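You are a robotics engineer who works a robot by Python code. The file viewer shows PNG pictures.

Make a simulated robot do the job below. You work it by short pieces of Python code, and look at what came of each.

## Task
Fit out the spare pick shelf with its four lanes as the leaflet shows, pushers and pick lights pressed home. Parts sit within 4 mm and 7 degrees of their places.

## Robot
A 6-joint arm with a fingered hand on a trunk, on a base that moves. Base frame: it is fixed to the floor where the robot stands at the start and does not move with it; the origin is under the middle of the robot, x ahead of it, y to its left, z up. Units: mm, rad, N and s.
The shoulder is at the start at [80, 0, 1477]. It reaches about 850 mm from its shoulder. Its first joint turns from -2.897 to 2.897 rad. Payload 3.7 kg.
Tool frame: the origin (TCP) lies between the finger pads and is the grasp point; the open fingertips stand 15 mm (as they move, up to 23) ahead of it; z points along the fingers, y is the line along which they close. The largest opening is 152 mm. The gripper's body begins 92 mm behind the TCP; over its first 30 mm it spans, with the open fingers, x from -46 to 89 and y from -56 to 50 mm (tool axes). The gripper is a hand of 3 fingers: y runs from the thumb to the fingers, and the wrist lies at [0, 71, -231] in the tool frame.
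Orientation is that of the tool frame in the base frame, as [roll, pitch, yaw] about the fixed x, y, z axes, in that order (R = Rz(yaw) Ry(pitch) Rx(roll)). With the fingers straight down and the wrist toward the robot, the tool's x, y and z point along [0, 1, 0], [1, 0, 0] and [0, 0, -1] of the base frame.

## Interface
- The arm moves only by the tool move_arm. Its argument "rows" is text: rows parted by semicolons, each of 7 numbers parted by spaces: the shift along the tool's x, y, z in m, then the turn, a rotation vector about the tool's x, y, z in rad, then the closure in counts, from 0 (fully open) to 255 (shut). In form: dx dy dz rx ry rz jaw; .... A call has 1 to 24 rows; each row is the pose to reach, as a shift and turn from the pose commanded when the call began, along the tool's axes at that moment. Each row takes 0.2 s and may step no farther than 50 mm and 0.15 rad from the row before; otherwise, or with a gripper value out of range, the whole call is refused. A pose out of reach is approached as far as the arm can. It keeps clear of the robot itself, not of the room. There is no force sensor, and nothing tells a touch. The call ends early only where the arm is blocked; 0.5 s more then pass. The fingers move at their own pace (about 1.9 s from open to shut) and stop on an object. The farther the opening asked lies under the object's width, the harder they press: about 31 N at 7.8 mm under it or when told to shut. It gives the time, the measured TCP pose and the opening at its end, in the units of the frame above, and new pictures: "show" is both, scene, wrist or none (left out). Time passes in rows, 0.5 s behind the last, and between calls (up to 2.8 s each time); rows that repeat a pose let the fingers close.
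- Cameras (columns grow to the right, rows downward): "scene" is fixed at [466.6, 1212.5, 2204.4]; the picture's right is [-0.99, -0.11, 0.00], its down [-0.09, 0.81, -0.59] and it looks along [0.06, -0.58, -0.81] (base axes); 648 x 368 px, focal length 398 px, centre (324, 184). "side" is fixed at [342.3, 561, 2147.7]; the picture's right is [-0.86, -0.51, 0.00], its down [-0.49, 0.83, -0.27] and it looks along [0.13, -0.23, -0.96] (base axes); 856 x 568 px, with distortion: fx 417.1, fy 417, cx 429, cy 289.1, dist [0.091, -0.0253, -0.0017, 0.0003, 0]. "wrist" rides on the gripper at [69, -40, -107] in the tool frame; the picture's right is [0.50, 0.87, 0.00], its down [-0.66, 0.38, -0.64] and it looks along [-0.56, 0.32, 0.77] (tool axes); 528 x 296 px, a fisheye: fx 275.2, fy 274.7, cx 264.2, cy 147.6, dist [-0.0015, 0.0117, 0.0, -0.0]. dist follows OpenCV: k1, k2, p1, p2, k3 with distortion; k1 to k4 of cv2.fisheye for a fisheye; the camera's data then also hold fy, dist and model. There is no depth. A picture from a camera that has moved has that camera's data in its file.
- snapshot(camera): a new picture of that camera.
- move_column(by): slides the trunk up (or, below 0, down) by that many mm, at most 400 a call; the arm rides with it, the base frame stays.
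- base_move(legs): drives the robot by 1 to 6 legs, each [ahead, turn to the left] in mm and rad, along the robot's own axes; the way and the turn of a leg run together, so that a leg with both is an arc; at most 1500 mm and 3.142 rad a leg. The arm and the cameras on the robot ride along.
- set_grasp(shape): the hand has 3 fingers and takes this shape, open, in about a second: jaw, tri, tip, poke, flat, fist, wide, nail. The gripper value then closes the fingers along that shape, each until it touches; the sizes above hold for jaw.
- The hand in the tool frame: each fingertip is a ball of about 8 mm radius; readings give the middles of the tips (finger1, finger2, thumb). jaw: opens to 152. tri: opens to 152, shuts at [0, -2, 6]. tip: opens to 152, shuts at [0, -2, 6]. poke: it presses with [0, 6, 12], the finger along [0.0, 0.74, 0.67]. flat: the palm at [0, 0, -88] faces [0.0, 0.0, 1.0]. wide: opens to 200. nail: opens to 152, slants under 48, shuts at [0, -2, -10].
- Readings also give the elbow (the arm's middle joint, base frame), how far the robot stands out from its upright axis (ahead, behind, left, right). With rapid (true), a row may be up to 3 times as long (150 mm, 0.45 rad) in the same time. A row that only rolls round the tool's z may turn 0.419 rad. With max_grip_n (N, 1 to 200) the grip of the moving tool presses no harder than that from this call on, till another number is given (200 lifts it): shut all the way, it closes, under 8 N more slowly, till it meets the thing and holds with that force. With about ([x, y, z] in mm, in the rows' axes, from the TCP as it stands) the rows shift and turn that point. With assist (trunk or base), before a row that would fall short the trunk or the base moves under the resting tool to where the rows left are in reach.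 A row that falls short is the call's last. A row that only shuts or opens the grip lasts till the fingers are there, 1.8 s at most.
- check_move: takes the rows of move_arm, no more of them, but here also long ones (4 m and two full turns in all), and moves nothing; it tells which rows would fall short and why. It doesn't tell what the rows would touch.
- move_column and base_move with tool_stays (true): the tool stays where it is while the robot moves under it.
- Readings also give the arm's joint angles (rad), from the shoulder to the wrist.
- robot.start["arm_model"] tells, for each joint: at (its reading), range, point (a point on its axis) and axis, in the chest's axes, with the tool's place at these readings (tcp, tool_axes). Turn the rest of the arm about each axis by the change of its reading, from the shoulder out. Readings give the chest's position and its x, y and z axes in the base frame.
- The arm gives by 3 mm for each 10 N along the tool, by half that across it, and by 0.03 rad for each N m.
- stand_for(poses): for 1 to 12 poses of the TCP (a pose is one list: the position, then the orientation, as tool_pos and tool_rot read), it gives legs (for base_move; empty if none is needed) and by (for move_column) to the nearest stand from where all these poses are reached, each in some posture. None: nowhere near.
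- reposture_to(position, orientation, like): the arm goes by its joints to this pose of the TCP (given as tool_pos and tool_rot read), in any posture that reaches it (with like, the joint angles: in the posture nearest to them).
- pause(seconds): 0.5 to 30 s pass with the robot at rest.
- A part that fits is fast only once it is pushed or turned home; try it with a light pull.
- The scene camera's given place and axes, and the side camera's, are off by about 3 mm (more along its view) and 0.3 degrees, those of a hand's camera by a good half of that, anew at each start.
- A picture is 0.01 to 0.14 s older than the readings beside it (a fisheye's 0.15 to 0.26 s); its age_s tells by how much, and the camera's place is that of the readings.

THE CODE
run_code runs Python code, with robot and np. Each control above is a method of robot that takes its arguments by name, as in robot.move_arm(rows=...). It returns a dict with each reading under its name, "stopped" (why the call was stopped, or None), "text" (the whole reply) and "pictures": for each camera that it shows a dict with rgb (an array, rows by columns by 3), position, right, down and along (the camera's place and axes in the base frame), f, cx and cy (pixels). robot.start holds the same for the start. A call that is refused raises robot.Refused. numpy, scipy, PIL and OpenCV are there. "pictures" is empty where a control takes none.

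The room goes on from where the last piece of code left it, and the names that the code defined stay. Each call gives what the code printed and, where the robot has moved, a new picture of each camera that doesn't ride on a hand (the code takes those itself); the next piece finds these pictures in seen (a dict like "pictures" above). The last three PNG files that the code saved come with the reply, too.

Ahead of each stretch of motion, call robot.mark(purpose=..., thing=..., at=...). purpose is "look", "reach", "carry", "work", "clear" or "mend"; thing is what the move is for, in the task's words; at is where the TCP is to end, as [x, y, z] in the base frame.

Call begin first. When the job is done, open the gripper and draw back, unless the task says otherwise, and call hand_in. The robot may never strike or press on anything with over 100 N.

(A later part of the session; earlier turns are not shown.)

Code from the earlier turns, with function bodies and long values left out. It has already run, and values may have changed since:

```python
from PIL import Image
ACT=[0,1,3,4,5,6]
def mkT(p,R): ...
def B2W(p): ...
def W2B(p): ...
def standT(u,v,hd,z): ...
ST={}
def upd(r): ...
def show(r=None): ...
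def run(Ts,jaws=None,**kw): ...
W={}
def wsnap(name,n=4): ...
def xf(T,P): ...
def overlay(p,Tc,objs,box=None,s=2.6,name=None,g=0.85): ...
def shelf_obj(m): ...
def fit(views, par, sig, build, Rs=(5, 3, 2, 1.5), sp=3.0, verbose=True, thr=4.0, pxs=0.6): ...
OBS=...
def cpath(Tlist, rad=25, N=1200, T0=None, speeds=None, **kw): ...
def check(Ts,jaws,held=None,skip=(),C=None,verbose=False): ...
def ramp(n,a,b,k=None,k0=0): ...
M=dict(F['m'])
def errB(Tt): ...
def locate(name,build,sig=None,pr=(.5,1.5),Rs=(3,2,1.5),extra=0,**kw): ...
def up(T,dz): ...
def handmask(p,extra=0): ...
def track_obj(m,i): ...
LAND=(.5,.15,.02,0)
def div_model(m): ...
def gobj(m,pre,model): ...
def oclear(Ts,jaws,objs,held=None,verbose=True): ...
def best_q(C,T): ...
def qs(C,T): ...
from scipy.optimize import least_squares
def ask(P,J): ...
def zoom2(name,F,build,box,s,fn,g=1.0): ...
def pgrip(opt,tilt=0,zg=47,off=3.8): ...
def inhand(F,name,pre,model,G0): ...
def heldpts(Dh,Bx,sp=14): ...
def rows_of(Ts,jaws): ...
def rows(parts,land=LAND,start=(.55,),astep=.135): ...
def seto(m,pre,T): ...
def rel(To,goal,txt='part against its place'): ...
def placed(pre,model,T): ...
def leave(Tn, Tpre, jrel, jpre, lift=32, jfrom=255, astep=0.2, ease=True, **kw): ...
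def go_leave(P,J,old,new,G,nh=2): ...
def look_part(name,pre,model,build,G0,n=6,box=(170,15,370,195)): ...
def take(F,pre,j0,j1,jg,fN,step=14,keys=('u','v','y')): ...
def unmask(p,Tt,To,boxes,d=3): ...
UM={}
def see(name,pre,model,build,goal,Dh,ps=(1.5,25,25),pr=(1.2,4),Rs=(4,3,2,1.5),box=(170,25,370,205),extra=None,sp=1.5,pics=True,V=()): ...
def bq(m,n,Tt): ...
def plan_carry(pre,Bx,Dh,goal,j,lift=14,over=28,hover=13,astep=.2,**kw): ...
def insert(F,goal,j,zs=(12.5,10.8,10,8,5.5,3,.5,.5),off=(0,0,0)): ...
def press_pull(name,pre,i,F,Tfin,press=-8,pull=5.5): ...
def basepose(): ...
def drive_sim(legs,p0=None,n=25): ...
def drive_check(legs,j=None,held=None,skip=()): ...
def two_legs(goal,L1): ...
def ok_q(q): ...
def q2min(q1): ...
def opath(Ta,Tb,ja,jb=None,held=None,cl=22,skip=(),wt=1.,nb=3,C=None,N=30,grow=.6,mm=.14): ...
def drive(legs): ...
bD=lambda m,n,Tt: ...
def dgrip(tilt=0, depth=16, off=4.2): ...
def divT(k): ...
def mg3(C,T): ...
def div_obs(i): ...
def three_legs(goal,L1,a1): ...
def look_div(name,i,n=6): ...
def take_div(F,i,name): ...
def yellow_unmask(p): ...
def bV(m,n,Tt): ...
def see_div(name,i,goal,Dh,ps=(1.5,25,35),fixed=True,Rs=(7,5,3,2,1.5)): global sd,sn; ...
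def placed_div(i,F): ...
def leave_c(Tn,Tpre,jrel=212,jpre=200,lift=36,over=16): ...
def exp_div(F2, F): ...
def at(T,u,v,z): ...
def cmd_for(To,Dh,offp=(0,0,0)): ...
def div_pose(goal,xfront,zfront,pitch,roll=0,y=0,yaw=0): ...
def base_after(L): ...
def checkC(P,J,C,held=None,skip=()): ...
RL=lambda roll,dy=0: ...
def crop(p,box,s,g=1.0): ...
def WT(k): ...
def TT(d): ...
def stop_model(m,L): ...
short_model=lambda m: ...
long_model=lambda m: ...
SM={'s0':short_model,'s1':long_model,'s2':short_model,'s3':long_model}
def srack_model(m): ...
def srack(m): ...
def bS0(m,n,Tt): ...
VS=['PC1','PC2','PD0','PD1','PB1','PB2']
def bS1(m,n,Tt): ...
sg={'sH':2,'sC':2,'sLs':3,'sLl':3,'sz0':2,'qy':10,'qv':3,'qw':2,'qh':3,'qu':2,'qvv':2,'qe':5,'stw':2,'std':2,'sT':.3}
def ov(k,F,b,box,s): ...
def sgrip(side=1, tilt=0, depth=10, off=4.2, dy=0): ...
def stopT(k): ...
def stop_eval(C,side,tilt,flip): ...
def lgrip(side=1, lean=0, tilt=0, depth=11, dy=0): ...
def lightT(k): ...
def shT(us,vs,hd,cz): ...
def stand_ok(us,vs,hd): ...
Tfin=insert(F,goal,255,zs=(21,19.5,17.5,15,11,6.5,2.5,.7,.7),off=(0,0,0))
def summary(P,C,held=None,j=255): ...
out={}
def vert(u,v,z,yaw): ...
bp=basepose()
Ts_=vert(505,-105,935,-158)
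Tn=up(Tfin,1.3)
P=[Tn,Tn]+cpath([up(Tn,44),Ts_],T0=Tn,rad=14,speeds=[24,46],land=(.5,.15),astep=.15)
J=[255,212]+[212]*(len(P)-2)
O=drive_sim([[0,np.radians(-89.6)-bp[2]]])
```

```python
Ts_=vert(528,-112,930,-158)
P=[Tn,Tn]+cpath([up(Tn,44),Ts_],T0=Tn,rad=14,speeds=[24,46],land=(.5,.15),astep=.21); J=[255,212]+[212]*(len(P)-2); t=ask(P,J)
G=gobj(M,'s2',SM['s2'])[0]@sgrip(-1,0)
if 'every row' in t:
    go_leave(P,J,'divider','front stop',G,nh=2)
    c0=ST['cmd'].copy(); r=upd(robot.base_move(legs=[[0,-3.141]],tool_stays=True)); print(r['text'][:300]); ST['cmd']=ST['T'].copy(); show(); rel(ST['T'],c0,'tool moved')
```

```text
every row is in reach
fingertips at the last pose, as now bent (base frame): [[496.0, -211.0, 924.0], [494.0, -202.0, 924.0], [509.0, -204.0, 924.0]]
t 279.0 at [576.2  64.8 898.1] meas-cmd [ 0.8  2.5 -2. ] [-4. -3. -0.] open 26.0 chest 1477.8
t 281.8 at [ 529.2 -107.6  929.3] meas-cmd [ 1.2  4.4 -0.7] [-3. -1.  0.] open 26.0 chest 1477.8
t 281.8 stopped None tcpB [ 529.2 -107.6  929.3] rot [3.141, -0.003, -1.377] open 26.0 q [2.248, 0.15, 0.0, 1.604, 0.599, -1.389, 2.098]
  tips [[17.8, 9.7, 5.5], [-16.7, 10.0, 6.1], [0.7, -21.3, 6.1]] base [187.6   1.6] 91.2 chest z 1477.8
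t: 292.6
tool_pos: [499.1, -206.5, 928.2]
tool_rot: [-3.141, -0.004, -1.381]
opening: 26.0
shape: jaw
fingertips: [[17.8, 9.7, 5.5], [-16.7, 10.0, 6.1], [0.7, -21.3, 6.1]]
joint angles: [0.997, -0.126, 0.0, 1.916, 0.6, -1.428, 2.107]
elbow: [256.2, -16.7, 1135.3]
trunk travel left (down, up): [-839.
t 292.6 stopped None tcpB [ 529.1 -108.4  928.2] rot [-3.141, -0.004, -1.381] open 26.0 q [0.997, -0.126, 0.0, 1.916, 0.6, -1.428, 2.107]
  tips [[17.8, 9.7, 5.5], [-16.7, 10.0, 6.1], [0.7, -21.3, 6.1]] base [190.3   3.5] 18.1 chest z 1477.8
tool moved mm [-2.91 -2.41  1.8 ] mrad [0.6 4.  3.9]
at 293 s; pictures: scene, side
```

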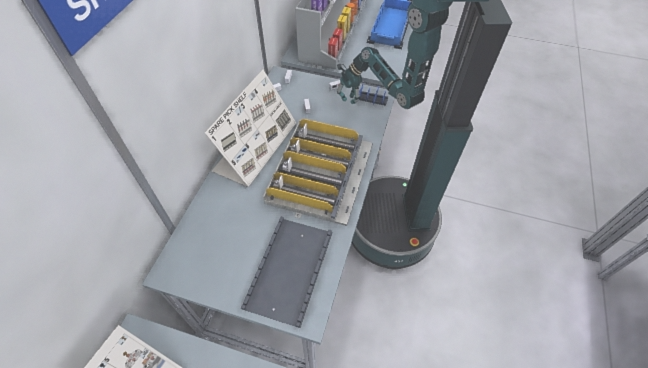

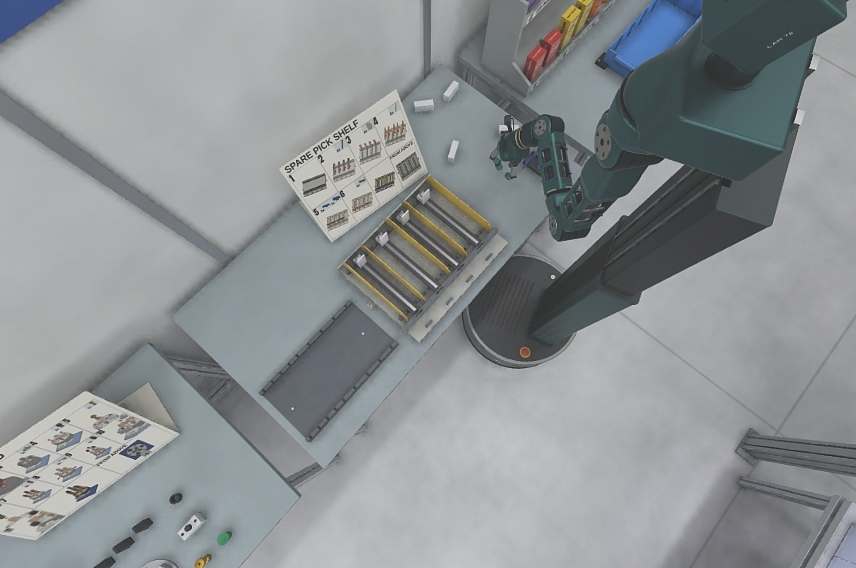

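```python
print(r['text'])
```

```text
t: 292.6
tool_pos: [499.1, -206.5, 928.2]
tool_rot: [-3.141, -0.004, -1.381]
opening: 26.0
shape: jaw
fingertips: [[17.8, 9.7, 5.5], [-16.7, 10.0, 6.1], [0.7, -21.3, 6.1]]
joint angles: [0.997, -0.126, 0.0, 1.916, 0.6, -1.428, 2.107]
elbow: [256.2, -16.7, 1135.3]
trunk travel left (down, up): [-839.0, 1.0]
robot x, y, heading: [187.5, -32.5, 0.126]
stands out: [357.0, 268.0, 304.0, 304.0]
chest position: [185.6, -34.9, 1477.8]
chest axes: [[0.9918, 0.1279, 0.0], [-0.1279, 0.9918, 0.0001], [0.0, -0.0001, 1.0]]
cut short: leg 1
at 293 s; pictures: none, as the robot has not moved
```

```python
a=np.radians(-89.6)-basepose()[2]; print(a)
c0=ST['T'].copy(); r=upd(robot.base_move(legs=[[0,round(a/2,4)],[0,round(a/2,4)]],tool_stays=True)); print(r['text'][-200:]); ST['cmd']=ST['T'].copy(); show(); rel(ST['T'],c0,'tool moved')
```

```text
-1.8800558982543012
y, heading: [181.3, -33.9, -1.759]
stands out: [268.0, 268.0, 429.0, 304.0]
chest position: [185.7, -34.8, 1477.8]
chest axes: [[-0.1831, -0.9831, 0.0], [0.9831, -0.1831, -0.0001], [0.0001, 0.0, 1.0]]
t 308.5 stopped None tcpB [ 529.4 -108.3  927.7] rot [3.139, -0.006, -1.377] open 26.0 q [-1.37, -0.052, 0.0, 1.843, 0.38, -1.201, 2.529]
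  tips [[17.8, 9.7, 5.5], [-16.7, 10.0, 6.1], [0.7, -21.3, 6.1]] base [184.4   1. ] -89.9 chest z 1477.8
tool moved mm [ 0.05 -0.29  0.5 ] mrad [-3.2  2.  -4. ]
at 308 s; pictures: scene, side
```

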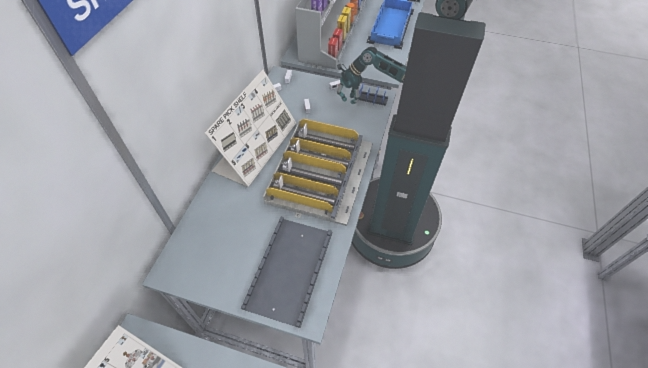

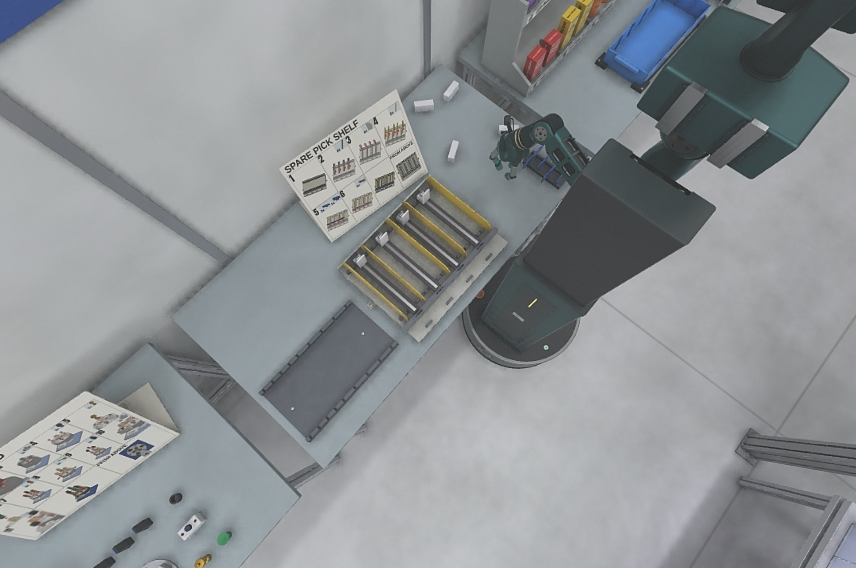

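```python
wsnap('T0',6)
G=gobj(M,'s2',SM['s2'])[0]@sgrip(-1,0); Tpre=up(G,30); Tpre[:3,3]-=B2W([0,1.5,0])
P=cpath([up(Tpre,22),Tpre],rad=12,speeds=[44,22],land=LAND); J=ramp(len(P),212,206); check(P,J); t=ask(P,J)
robot.mark(purpose='reach',thing='front stop',at=G[:3,3].round().tolist())
if 'every row' in t:
    run(P,J); wsnap('T2a',6); Image.fromarray(crop(W['T2a'],(0,0,528,296),2.7)).save('a.png'); Image.fromarray(crop(W['T0'],(0,0,528,296),2.7)).save('b.png')
```

```text
rows 9 margin 0.48 dq 0.12 clear 16 s2@7
every row is in reach
fingertips at the last pose, as now bent (base frame): [[394.0, -353.0, 887.0], [400.0, -318.0, 887.0], [428.0, -341.0, 887.0]]
t 310.4 at [ 462.7 -253.9  893.9] meas-cmd [-1.  -0.9  1.1] [-1.  1.  2.] open 29.9 chest 1477.8
at 310 s; pictures: scene, side, a.png, b.png
```

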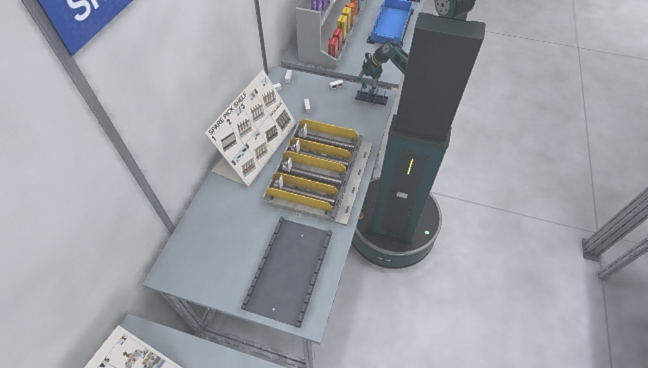

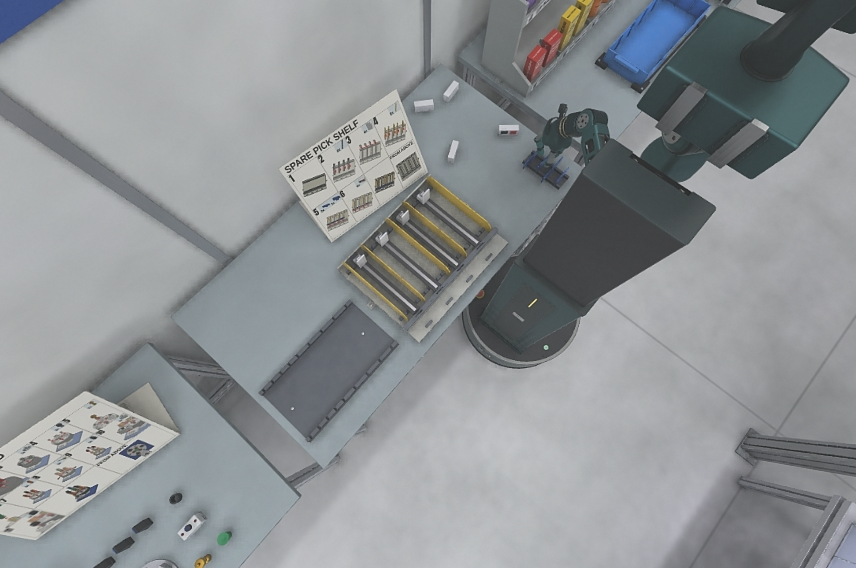

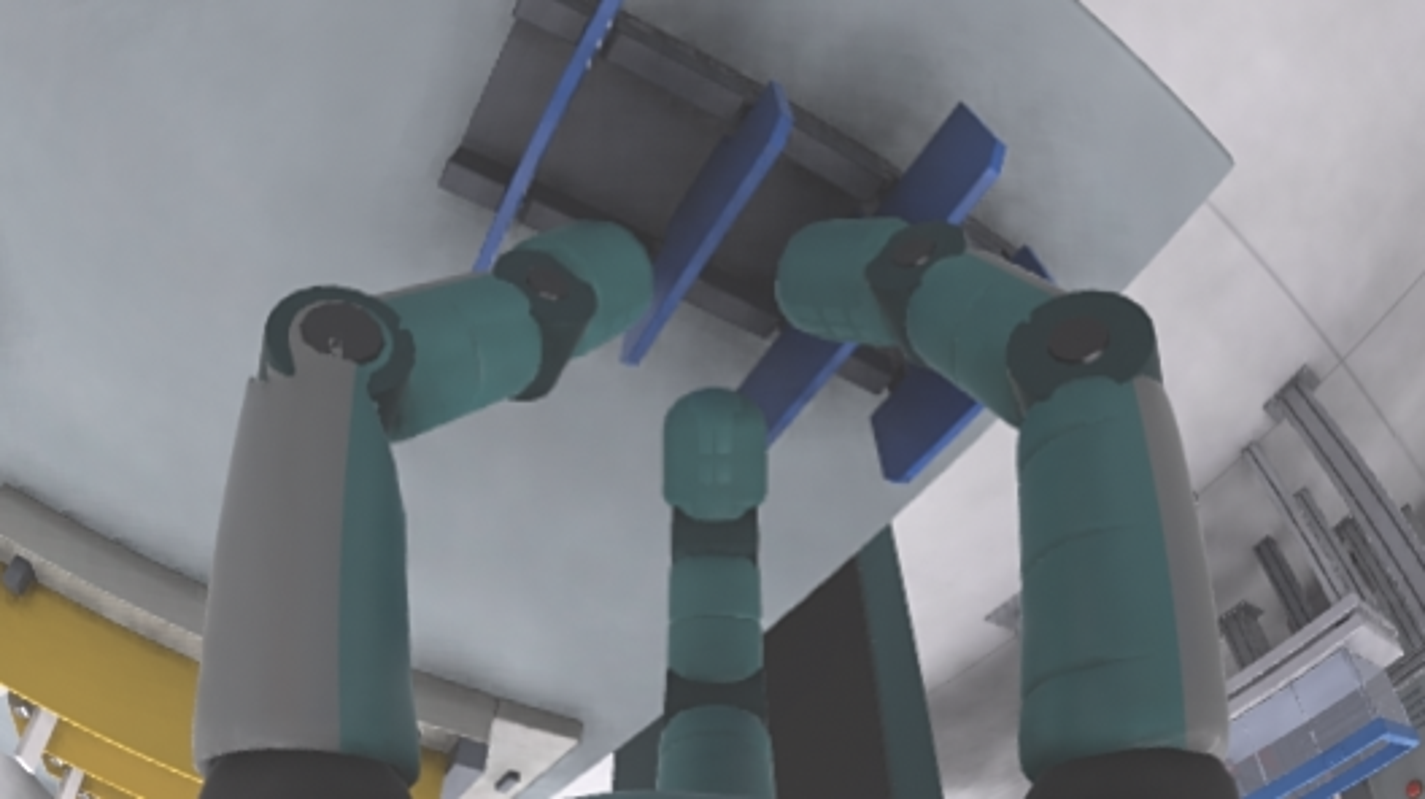

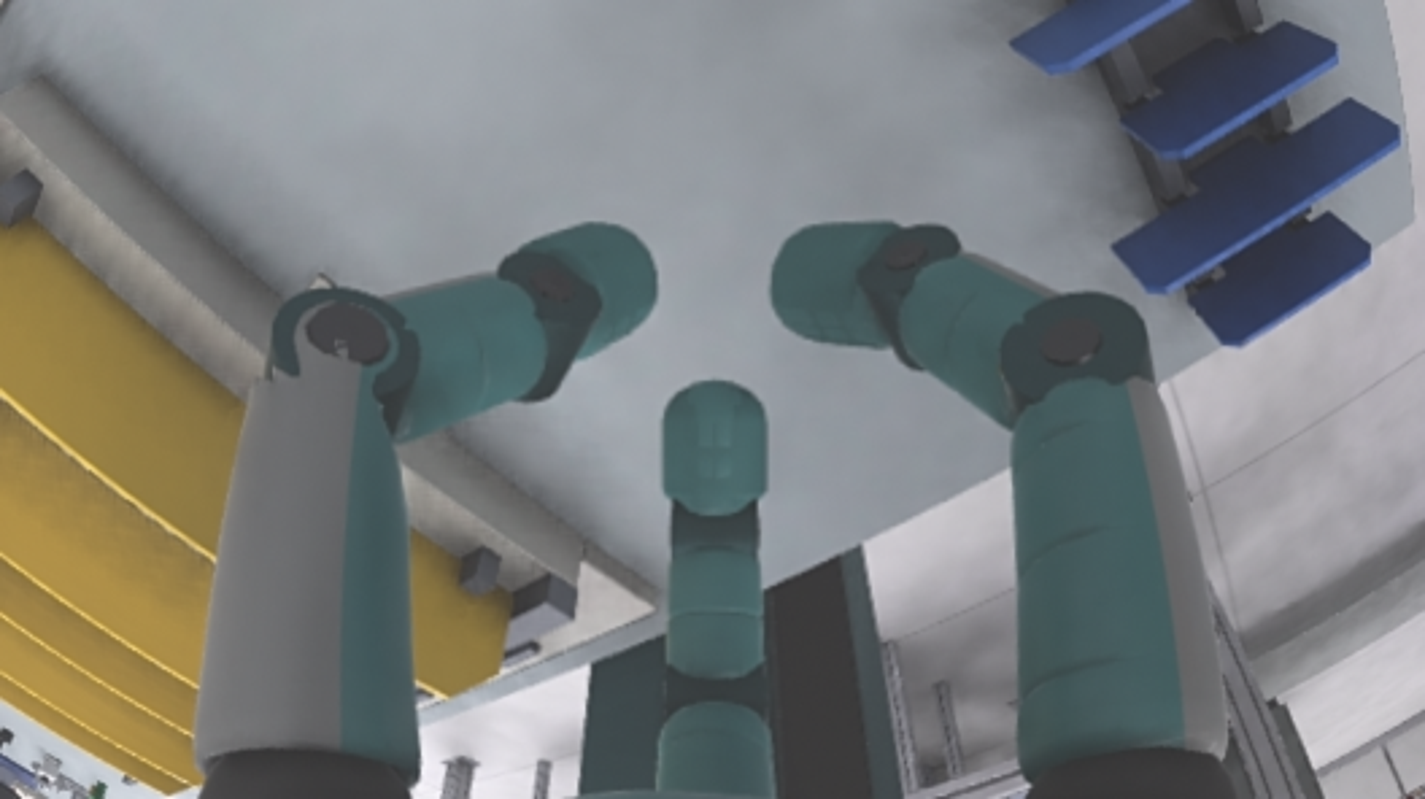

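```python
def bS2(m,n,Tt):
    o=bS1(m,n,Tt)
    if n in('T0','T2a'): o=o+[shelf_obj(m),gobj(m,'d0',div_model)]
    return o
for k in('T0','T2a'): W[k]['mask']=handmask(W[k],1)
sg2=dict(sg); sg2.update({'d0rx':30,'d0v':1,'d0u':1,'stc':1,'qs':1})
M.update(qh=17,qv=21.5,qe=0,qu=448,qvv=-251.5)
Fs=fit([(k,W[k],(1.2,3)) for k in VS+['T0','T2a']],M,sg2,bS2,Rs=(6,4,3,2,1.5,1.2),thr=3,sp=2)
Image.fromarray(np.hstack([ov('T2a',Fs,bS2,(150,0,400,200),3.4),ov('T0',Fs,bS2,(360,0,528,200),3.4)])).save('a.png')
Image.fromarray(np.hstack([ov('PC1',Fs,bS2,(0,0,170,170),4.4),ov('PC2',Fs,bS2,(0,0,170,170),4.4)])).save('b.png')
Image.fromarray(np.hstack([crop(W['T0'],(400,0,528,130),6,.8),crop(W['T2a'],(160,0,300,130),6,.7)])).save('c.png')
```

```text
sH=30.76(0.14) sC=4.88(0.13) sLs=69.53(0.18) sLl=109.19(0.25) sz0=835.65(0.20) qy=-2.53(1.04) qv=23.91(0.07) qw=7.79(0.09) qh=13.58(0.16) qu=448.29(0.33) qvv=-251.97(0.40) qe=-0.36(0.22) stw=29.78(0.57) std=12.13(0.37) sT=2.90(0.04) s0u=388.68(0.35) s0v=-252.11(0.41) s0ry=-3.20(4.57) s1u=428.46(0.33) s1v=-252.10(0.40) s1ry=-2.59(2.67) s2u=468.23(0.32) s2v=-252.15(0.40) s2ry=-1.75(3.05) s3u=508.07(0.32) s3v=-252.39(0.43) s3ry=-4.09(3.11) d0rx=0.65(12.59) d0v=72.14(0.65) d0u=577.93(0.31) stc=1.50(1.00) qs=2.38(0.28)
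   PC1 n 734 med 0.11 corr [-0.3  0.4 -0.5  1.6 -0.3  0.5]
   PC2 n 775 med 0.12 corr [-0.5  0.3 -0.6  0.6  0.6 -0.4]
   PD0 n 451 med 0.14 corr [ 0.5  1.4 -0.7 -0.6  0.2 -0.4]
   PD1 n 638 med 0.14 corr [-0.3  0.5 -0.6 -0.9 -1.3 -0.7]
   PB1 n 333 med 0.22 corr [ 0.1 -0.2 -0.   0.1  0.7 -0.6]
   PB2 n 345 med 0.21 corr [-0.8  0.2 -0.4  0.1  0.3 -0.8]
   T0 n 1089 med 0.18 corr [-0.9  0.8  0.4 -2.3  2.5  7.8]
   T2a n 1129 med 0.22 corr [-1.9 -1.2 -0.7 -1.2  4.9 -2.3]
at 310 s; pictures: a.png, b.png, c.png
```

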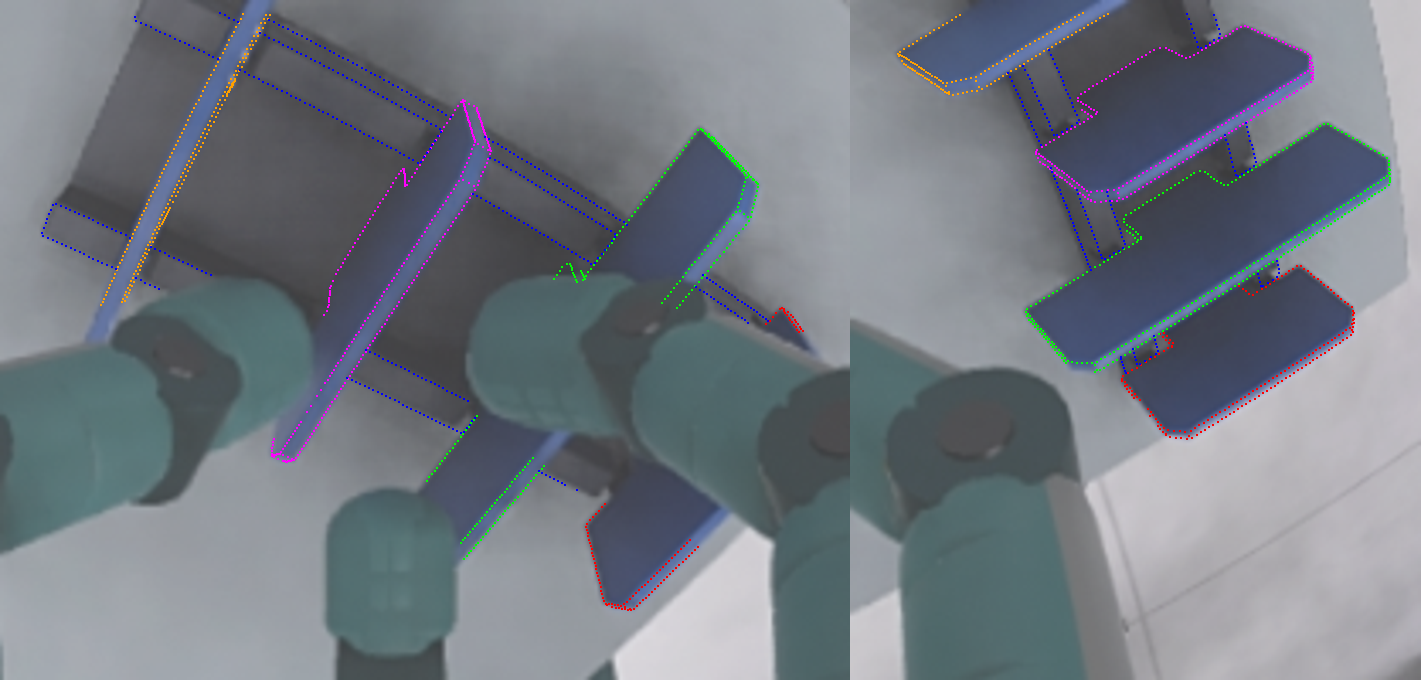

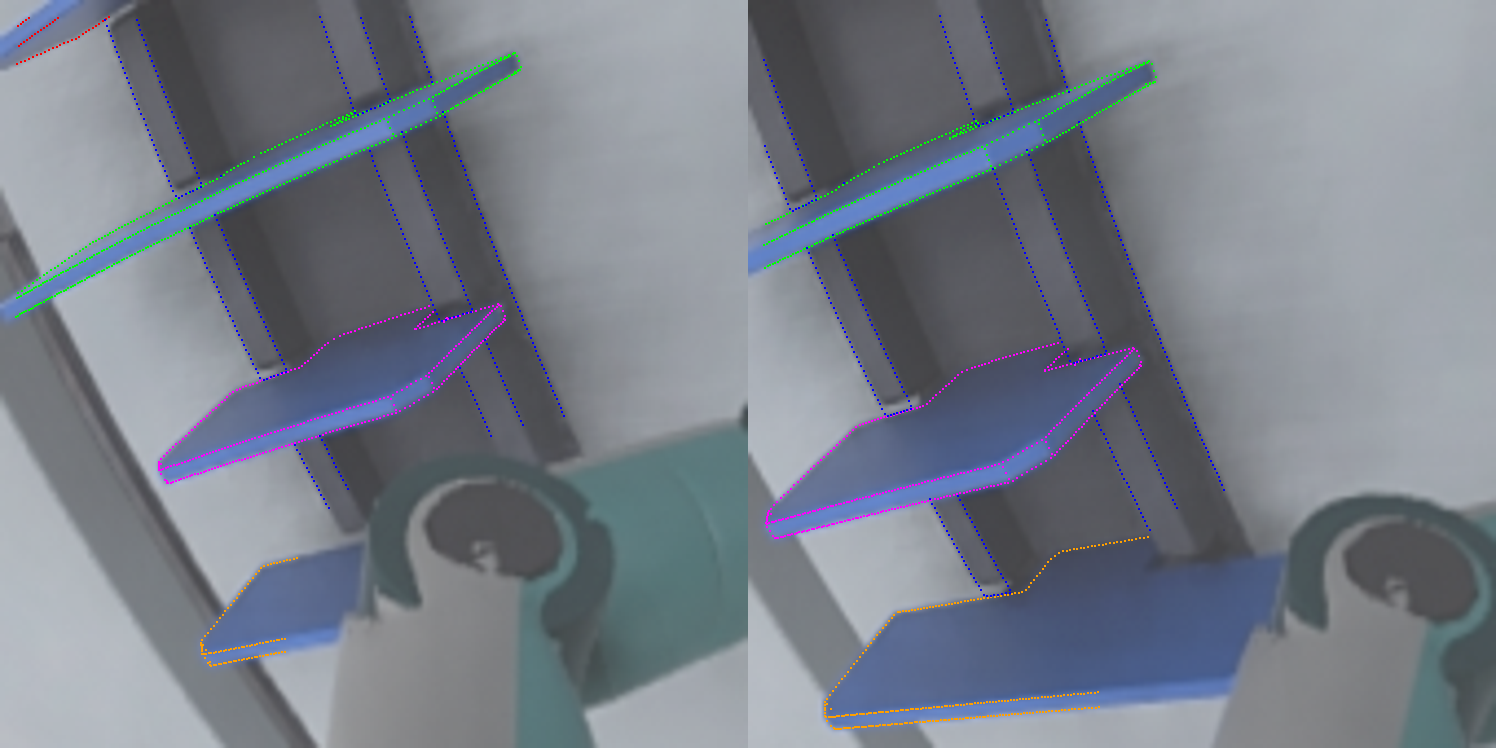

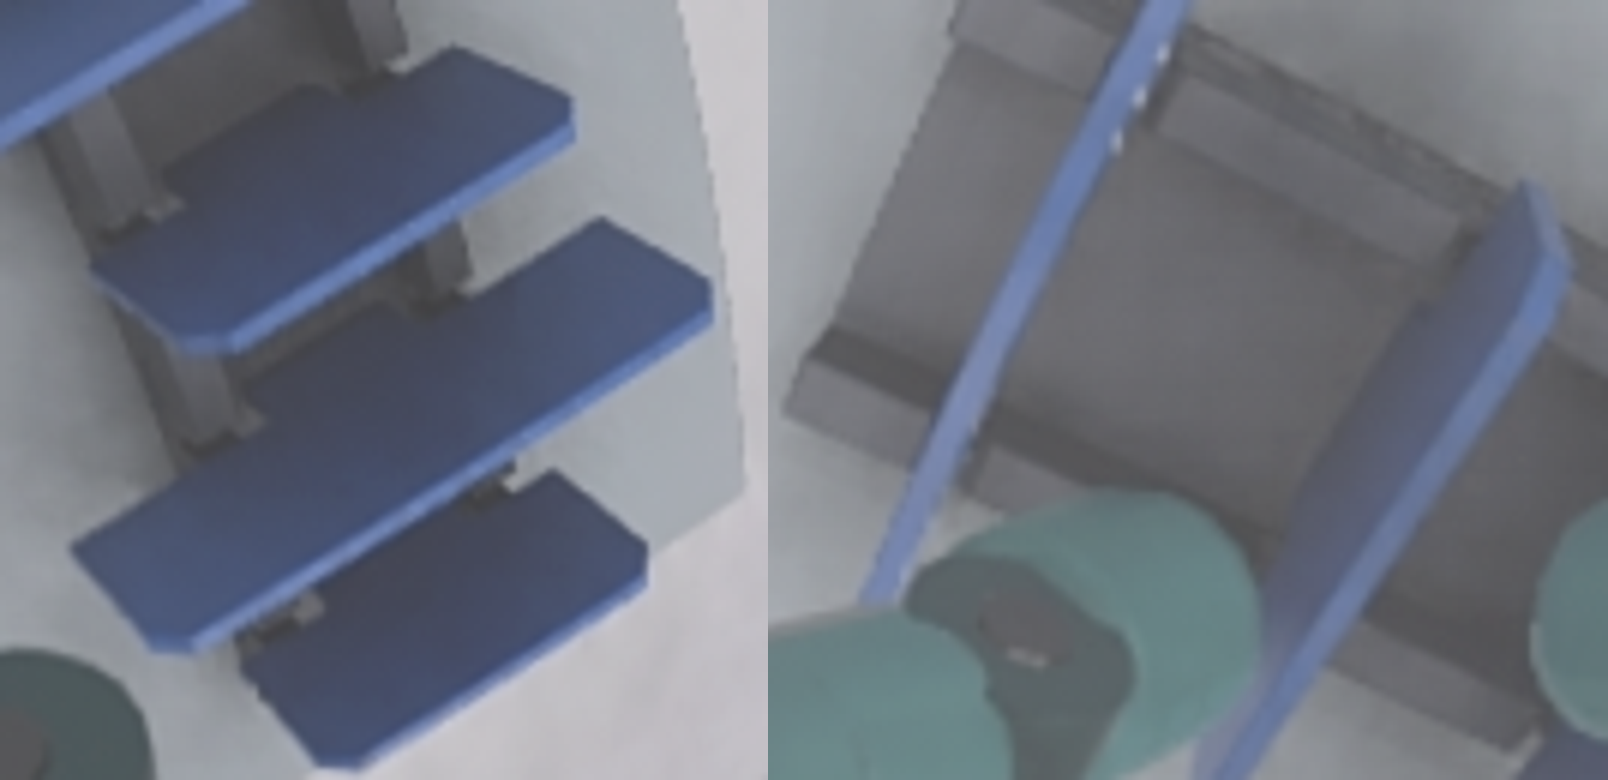

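```python
M.update({k:Fs['m'][k] for k in sg2 if not k.startswith('d0')}); M.update(sT=3.0,stw=30,std=12,sLs=69.8,sLl=109.6,qs=4.6)
for k in SM: M.update({k+'z':M['sz0'],k+'y':M['qy'],k+'ry':0,k+'v':-252.15})
def bS(m,n,Tt): return [gobj(m,k,SM[k]) for k in SM]+[srack(m)]
def look_stop(name,pre,snapit=True,tilt=0):
    if snapit: wsnap(name,6)
    s_={pre+'u':.5,pre+'v':.5,pre+'y':5,pre+'ry':10}
    F=locate(name,bS,s_,pr=(2,4),sp=1.5,Rs=(5,3,2,1.5),extra=1); F['Tn']=F['Tt'][name]; zoom2(name,F,bS,(150,0,400,200),3,'a.png'); print('true-cmd',errB(F['Tn']))
    F['G']=gobj(F['m'],pre,SM[pre])[0]@sgrip(-1,tilt); rel(F['Tn'],F['G'],'hand against the grip'); return F
F=look_stop('T2a','s2',False)
oclear([up(F['G'],z) for z in(30,20,10,5,0,0)],[206,209,213,216,216,255],[gobj(M,k,SM[k]) for k in('s1','s2','s3')])
```

```text
s2u=468.26(0.18) s2v=-252.25(0.17) s2y=-1.89(2.94) s2ry=-1.62(6.00)
   T2a n 1110 med 0.25 corr [-1.4 -1.3 -0.7 -1.4 -0.9 -1.2]
true-cmd (array([-0.15,  2.6 ,  1.35]), array([0.9, 0.9, 2.7]))
hand against the grip mm [ -1.85   0.41 -31.74] mrad [-2.5 -0.9 -2.6]
[[21.6 16.5 14.3 13.1 11.9 17.7]
 [16.   8.5  4.7  4.3  4.3 -5.7]
 [19.4 14.2 10.4  9.3  6.6 14.7]]
at 310 s; pictures: a.png
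```

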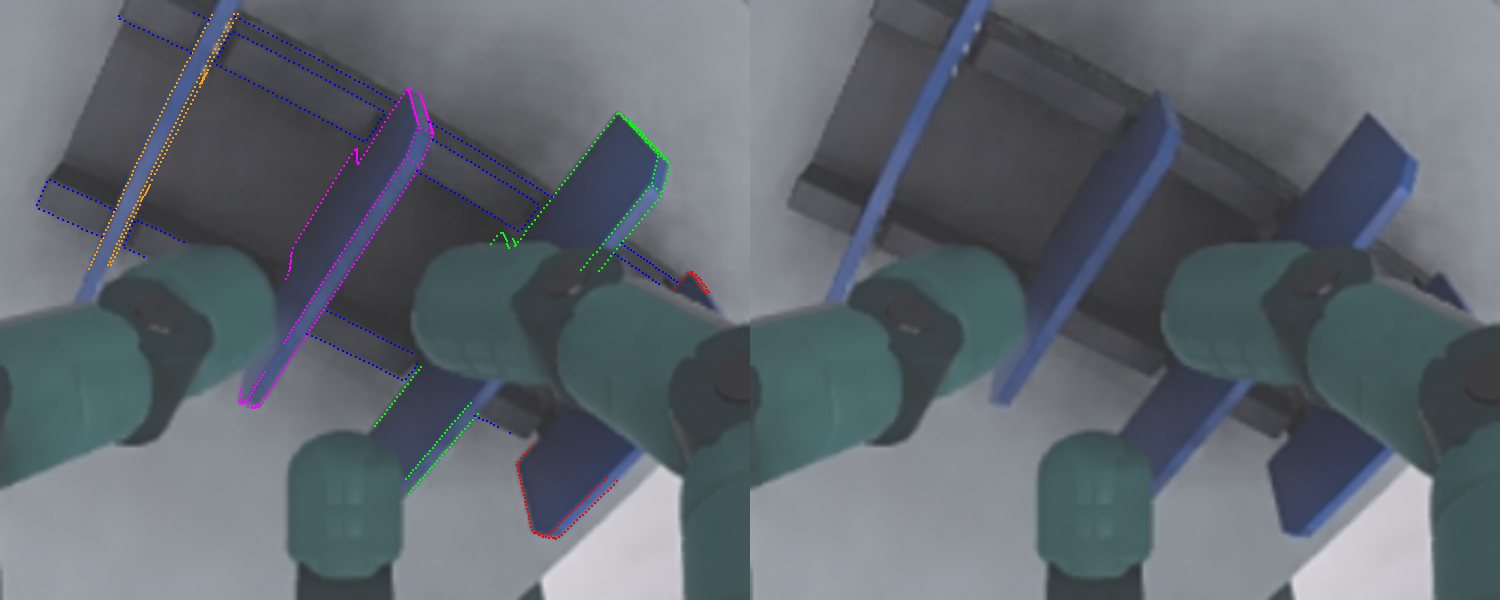

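```python
SG=sgrip(-1,0,depth=11)
def take_stop(F,pre,name,g=None):
    g=SG if g is None else g; F['G']=gobj(F['m'],pre,SM[pre])[0]@g
    take(F,pre,206,215,255,20,keys=('u','v','y')); wsnap(name,6)
    return see(name,pre,SM[pre],bS,gobj(M,pre,SM[pre])[0],np.linalg.inv(g),ps=(1.2,30,15),pr=(1.5,4),sp=1.5,box=(190,30,370,210))
F2=take_stop(F,'s2','T2b')
```

```text
m0.72 q4 1.61 q6 -1.03 q7 2.28
t 312.8 at [ 463.7 -254.8  859.9] meas-cmd [-0.5  0.  -0.2] [-0.  3.  5.] open 3.4 chest 1477.8
t 312.8 stopped None tcpB [ 463.7 -254.8  859.9] rot [3.141, -0.001, -1.761] open 3.4 q [-0.853, -0.077, 0.0, 1.607, 0.511, -1.026, 2.278]
  tips [[6.8, 4.1, 6.2], [-6.5, 3.9, 7.3], [0.8, -13.9, 5.9]] base [184.4   1. ] -89.8 chest z 1477.8
s2u=469.14(0.28) s2v=-252.06(0.41) s2z=836.30(0.46) s2y=-14.02(3.62) s2ry=-41.63(7.26) s2rx=13.90(9.30)
   T2b n 1097 med 0.33 corr [-1.9 -0.4 -1.2  0.3 -1.2  0.4]
part against its place mm [0.89 0.19 0.65] mrad [ 13.6 -41.7 -11.8]
slip in hand mm [0.97 0.13 1.2 ] mrad [ 12.7 -42.  -13.2]
true-cmd (array([-0.18,  2.63,  0.81]), array([1.8, 2.7, 4.1]))
at 313 s; pictures: scene, side, a.png, b.png
```

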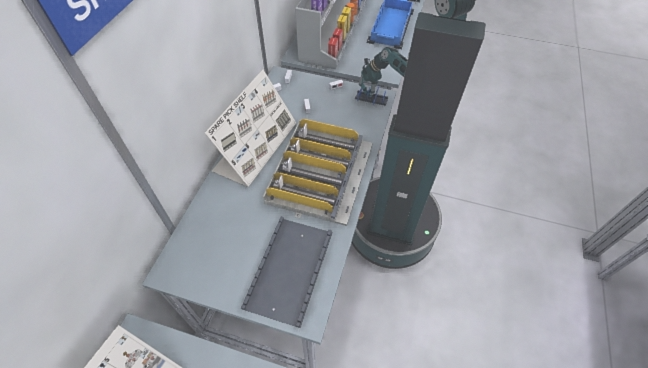

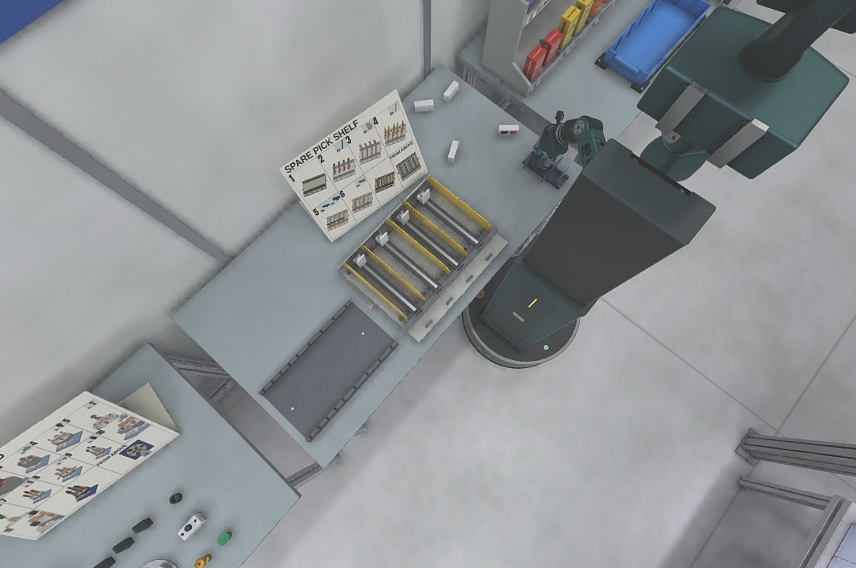

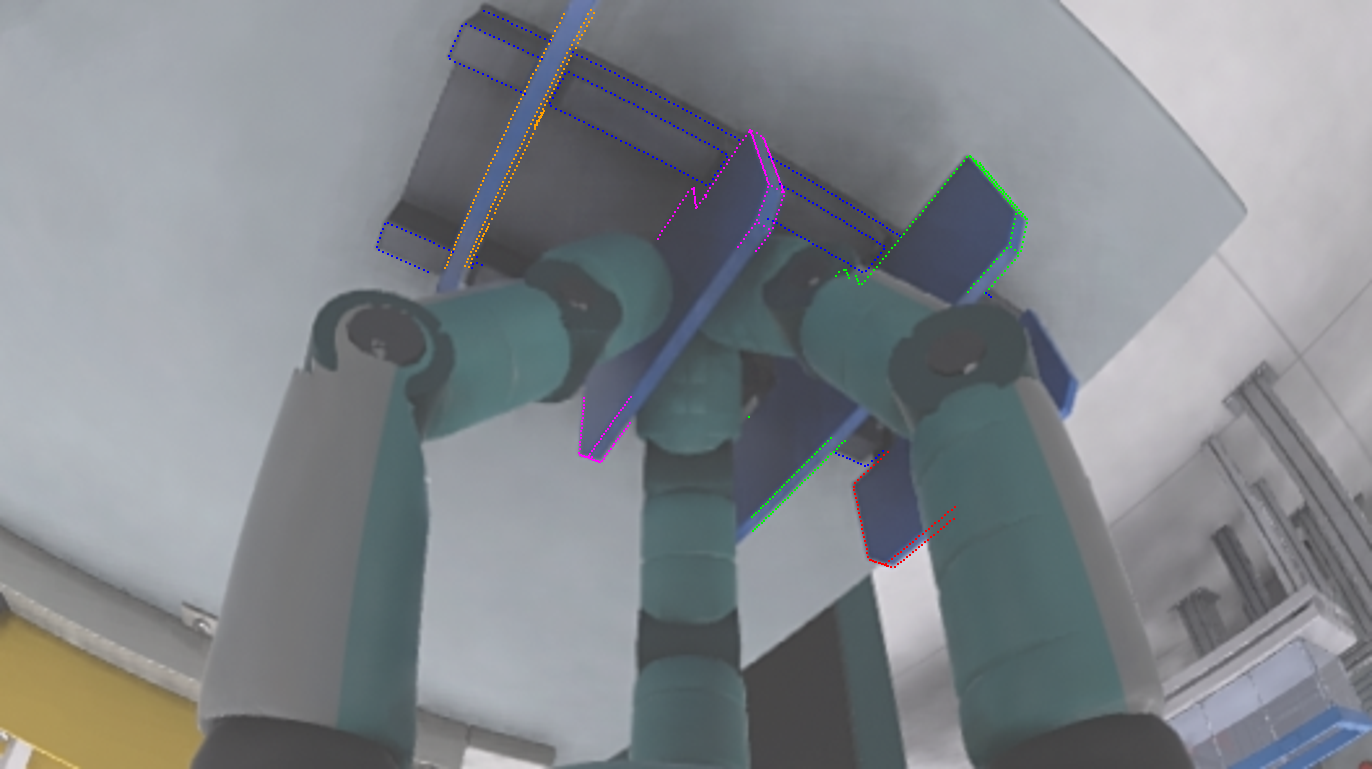

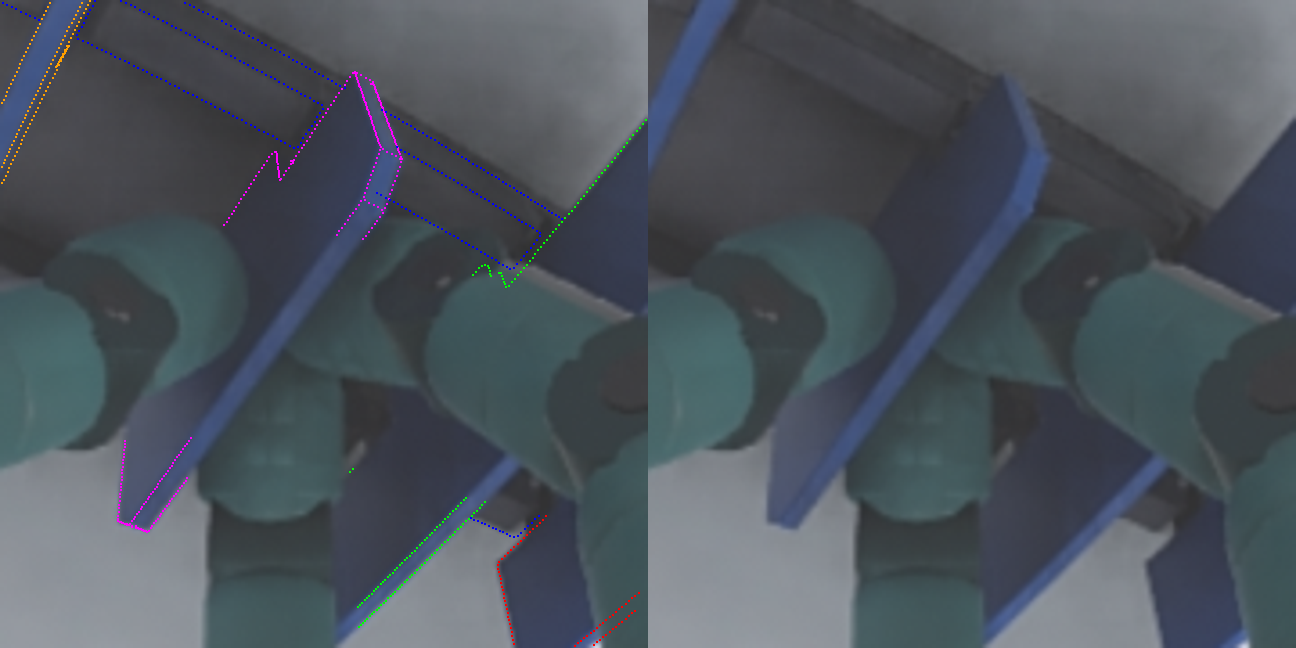

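```python
for L_,mod in((M['sLs'],short_model),(M['sLl'],long_model)):
    UM[mod]=(lambda L_: lambda m:[[(-1.5,-L_/2+5,m['sH']-.5),(1.5,L_/2-5,m['sH'])]])(L_)
def bT(m,n,Tt): return [shelf_obj(m)]+[track_obj(m,i) for i in range(4)]+[gobj(m,'d%d'%i,div_model) for i in range(5)]+[gobj(m,k,SM[k]) for k in SM]
def slide_leg(vs,u_goal=186):
    # one leg along the bench that ends with the shoulder at vs and keeps the base near u_goal
    bp=basepose(); L=(vs-(bp[1]+80*np.sin(bp[2])))/np.sin(bp[2]); a=0
    e=drive_sim([[L,0]])[-1]
    if abs(e[0]-u_goal)>6 or abs(bp[2]+np.pi/2)>.02:
        f=lambda x:np.r_[(drive_sim([[L,x[0]]])[-1][0]-u_goal)/6,(bp[2]+x[0]+np.pi/2)/.02]; a=float(least_squares(f,[0.001],x_scale=.01).x[0])
    return [[float(L),a]]
def after(legs):
    O=drive_sim(legs); C2=standT(*O[-1][:2],np.degrees(O[-1][2]),ST['C'][2,3]); return C2,C2@np.linalg.inv(ST['C'])
def carry_stop(pre,k,Dh,dv=85,go=True,zr=957,hover=18.5):
    goal=stopT(k); OBS.pop(pre,None); HP=heldpts(Dh,SM[pre](M)[1],sp=10); Th=goal@np.linalg.inv(Dh)
    legs=slide_leg(W2B(goal[:3,3])[1]+dv); C2,Sh=after(legs); Tr=np.linalg.inv(Sh)@up(Th,zr-Th[2,3]); T0=ST['cmd'].copy()
    P=cpath([up(T0,18),up(T0,62),Tr],rad=[0,20],speeds=[12,30,46],land=(.5,.15),start=(.5,)); print(legs); mm,cl=check(P[2:],255,HP); t=ask(P,255)
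    print('at the slot',[round(float(mg3(C2,up(Th,z))),2) for z in(0,20,65)])
    if not go or 'every row' not in t or cl<3: return None
    robot.mark(purpose='carry',thing='front stop',at=Th[:3,3].round().tolist()); run(P,255)
    drive_check(legs,held=HP); drive(legs)
    Tc_=up(Th,hover); Tc_[:3,3]-=B2W([0,2,.5]); P=cpath([up(Tc_,24),Tc_],rad=10,speeds=[34,18],land=LAND); mm,cl=check(P,255,HP); t=ask(P,255)
    if 'every row' in t and cl>2: run(P,255)
    return goal
Dh=F2['Dh']; goal=carry_stop('s2',0,Dh)
wsnap('T2c',8); Image.fromarray(crop(W['T2c'],(0,0,528,296),2.7)).save('a.png')
```

```text
[[-595.6572193546297, 0]]
rows 5 margin 0.29 dq 0.20 clear 30 srack@0
every row is in reach
fingertips at the last pose, as now bent (base frame): [[391.0, -250.0, 950.0], [393.0, -236.0, 950.0], [409.0, -246.0, 950.0]]
at the slot [0.28, 0.28, 0.29]
t 314.6 at [ 433.4 -165.1  954.5] meas-cmd [-2.  -1.8 -2.5] [ 5. -5. -4.] open 3.4 chest 1477.8
ends [182.1 596.5] -89.8 column to bench edge 43 base centre to leg 361 hand 6 d1
t 318.2 stopped None tcpB [428.6 432.2 956.2] rot [3.106, -0.007, -1.741] open 3.4 q [-1.136, -0.269, 0.0, 2.162, 0.269, -1.288, 2.704]
  tips [[5.4, 3.1, 4.8], [-4.9, 3.0, 6.7], [0.1, -11.3, 5.3]] base [183.4 598.3] -89.1 chest z 1477.3
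rows 6 margin 0.31 dq 0.07 clear 4 front@4
every row is in reach
fingertips at the last pose, as now bent (base frame): [[498.0, 337.0, 904.0], [500.0, 348.0, 903.0], [513.0, 340.0, 904.0]]
t 319.4 at [429.  431.6 911. ] meas-cmd [1.  1.8 2.1] [ 1.  2. -0.] open 3.4 chest 1478.1
at 319 s; pictures: scene, side, a.png
```

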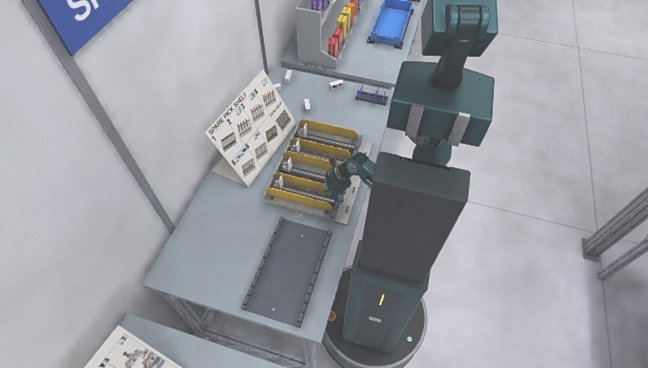

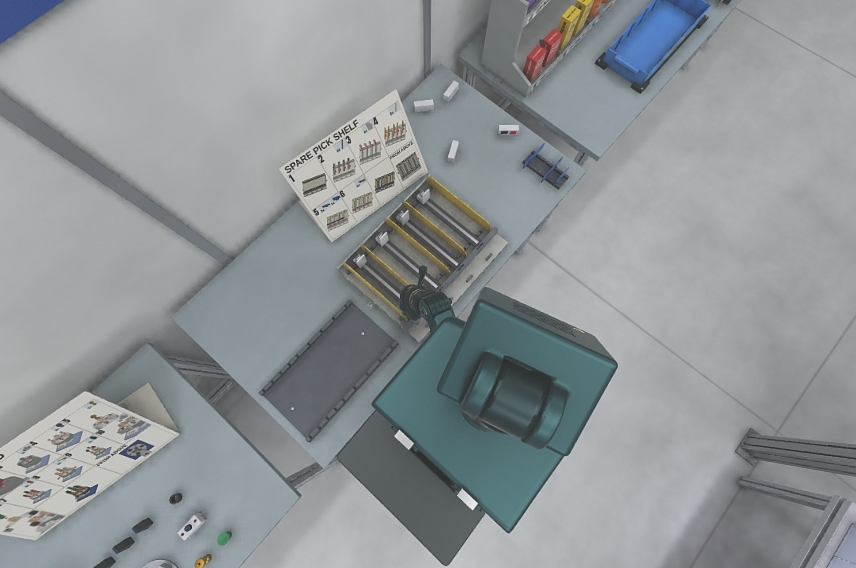

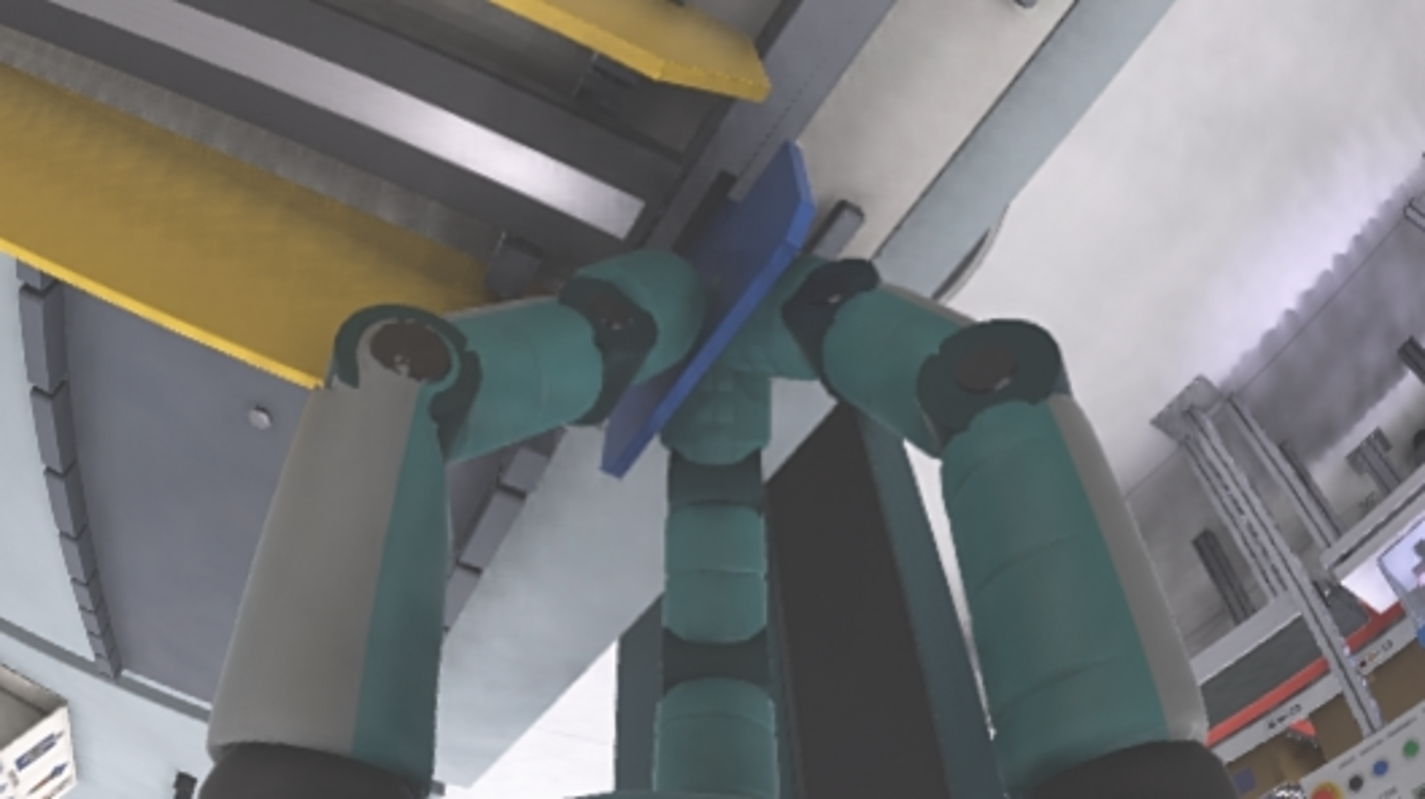

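```python
def see_stop(name,pre,k,goal,Dh,ps=(1.2,25,15),snapit=True,Rs=(4,3,2,1.5,1.2),pr=(1.5,4)):
    if snapit: wsnap(name,10)
    ex={}
    for i in(4-k,3-k): ex.update({'d%du'%i:1.5,'d%dv'%i:1,'d%drx'%i:25,'d%dy'%i:3})
    ex.update({'k%du'%(3-k):1.5,'k%dv'%(3-k):.7})
    F=see(name,pre,SM[pre],bT,goal,Dh,ps=ps,pr=pr,sp=1.2,Rs=Rs,extra=ex,pics=False)
    overlay(W[name],F['Tc'][name],bT(F['m'],name,0),name='a.png',g=.85); zoom2(name,F,bT,(220,35,330,185),6.4,'b.png',g=.7)
    E=np.linalg.inv(goal)@F['To']; print('tab corners against the slot',xf(E,[0,-15,-12]).round(2),xf(E,[0,15,-12]).round(2)); return F
F=see_stop('T2c','s2',0,goal,Dh,snapit=False)
```

```text
s2u=431.63(0.26) s2v=433.10(0.37) s2z=885.36(0.50) s2y=-17.47(3.53) s2ry=27.06(6.74) s2rx=-5.28(8.62) d4u=580.90(1.50) d4v=471.90(0.74) d4rx=-12.08(12.47) d4y=-2.72(2.77) d3u=580.64(0.27) d3v=391.11(0.49) d3rx=1.11(6.34) d3y=-0.27(2.57) k3u=581.47(0.16) k3v=431.87(0.21)
   T2c n 2050 med 0.18 corr [-0.2  1.3  0.2  1.6 -0.9 -0.6]
part against its place mm [-0.58  1.45 19.23] mrad [ -5.1  27.1 -15.2]
slip in hand mm [-1.28  0.32 -0.28] mrad [ -8.1  25.4 -14.8]
true-cmd (array([0.75, 3.06, 1.51]), array([ 3.1,  1.6, -0.5]))
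tab corners against the slot [ -1.13 -13.6    7.31] [-0.67 16.39  7.15]
at 319 s; pictures: a.png, b.png
```

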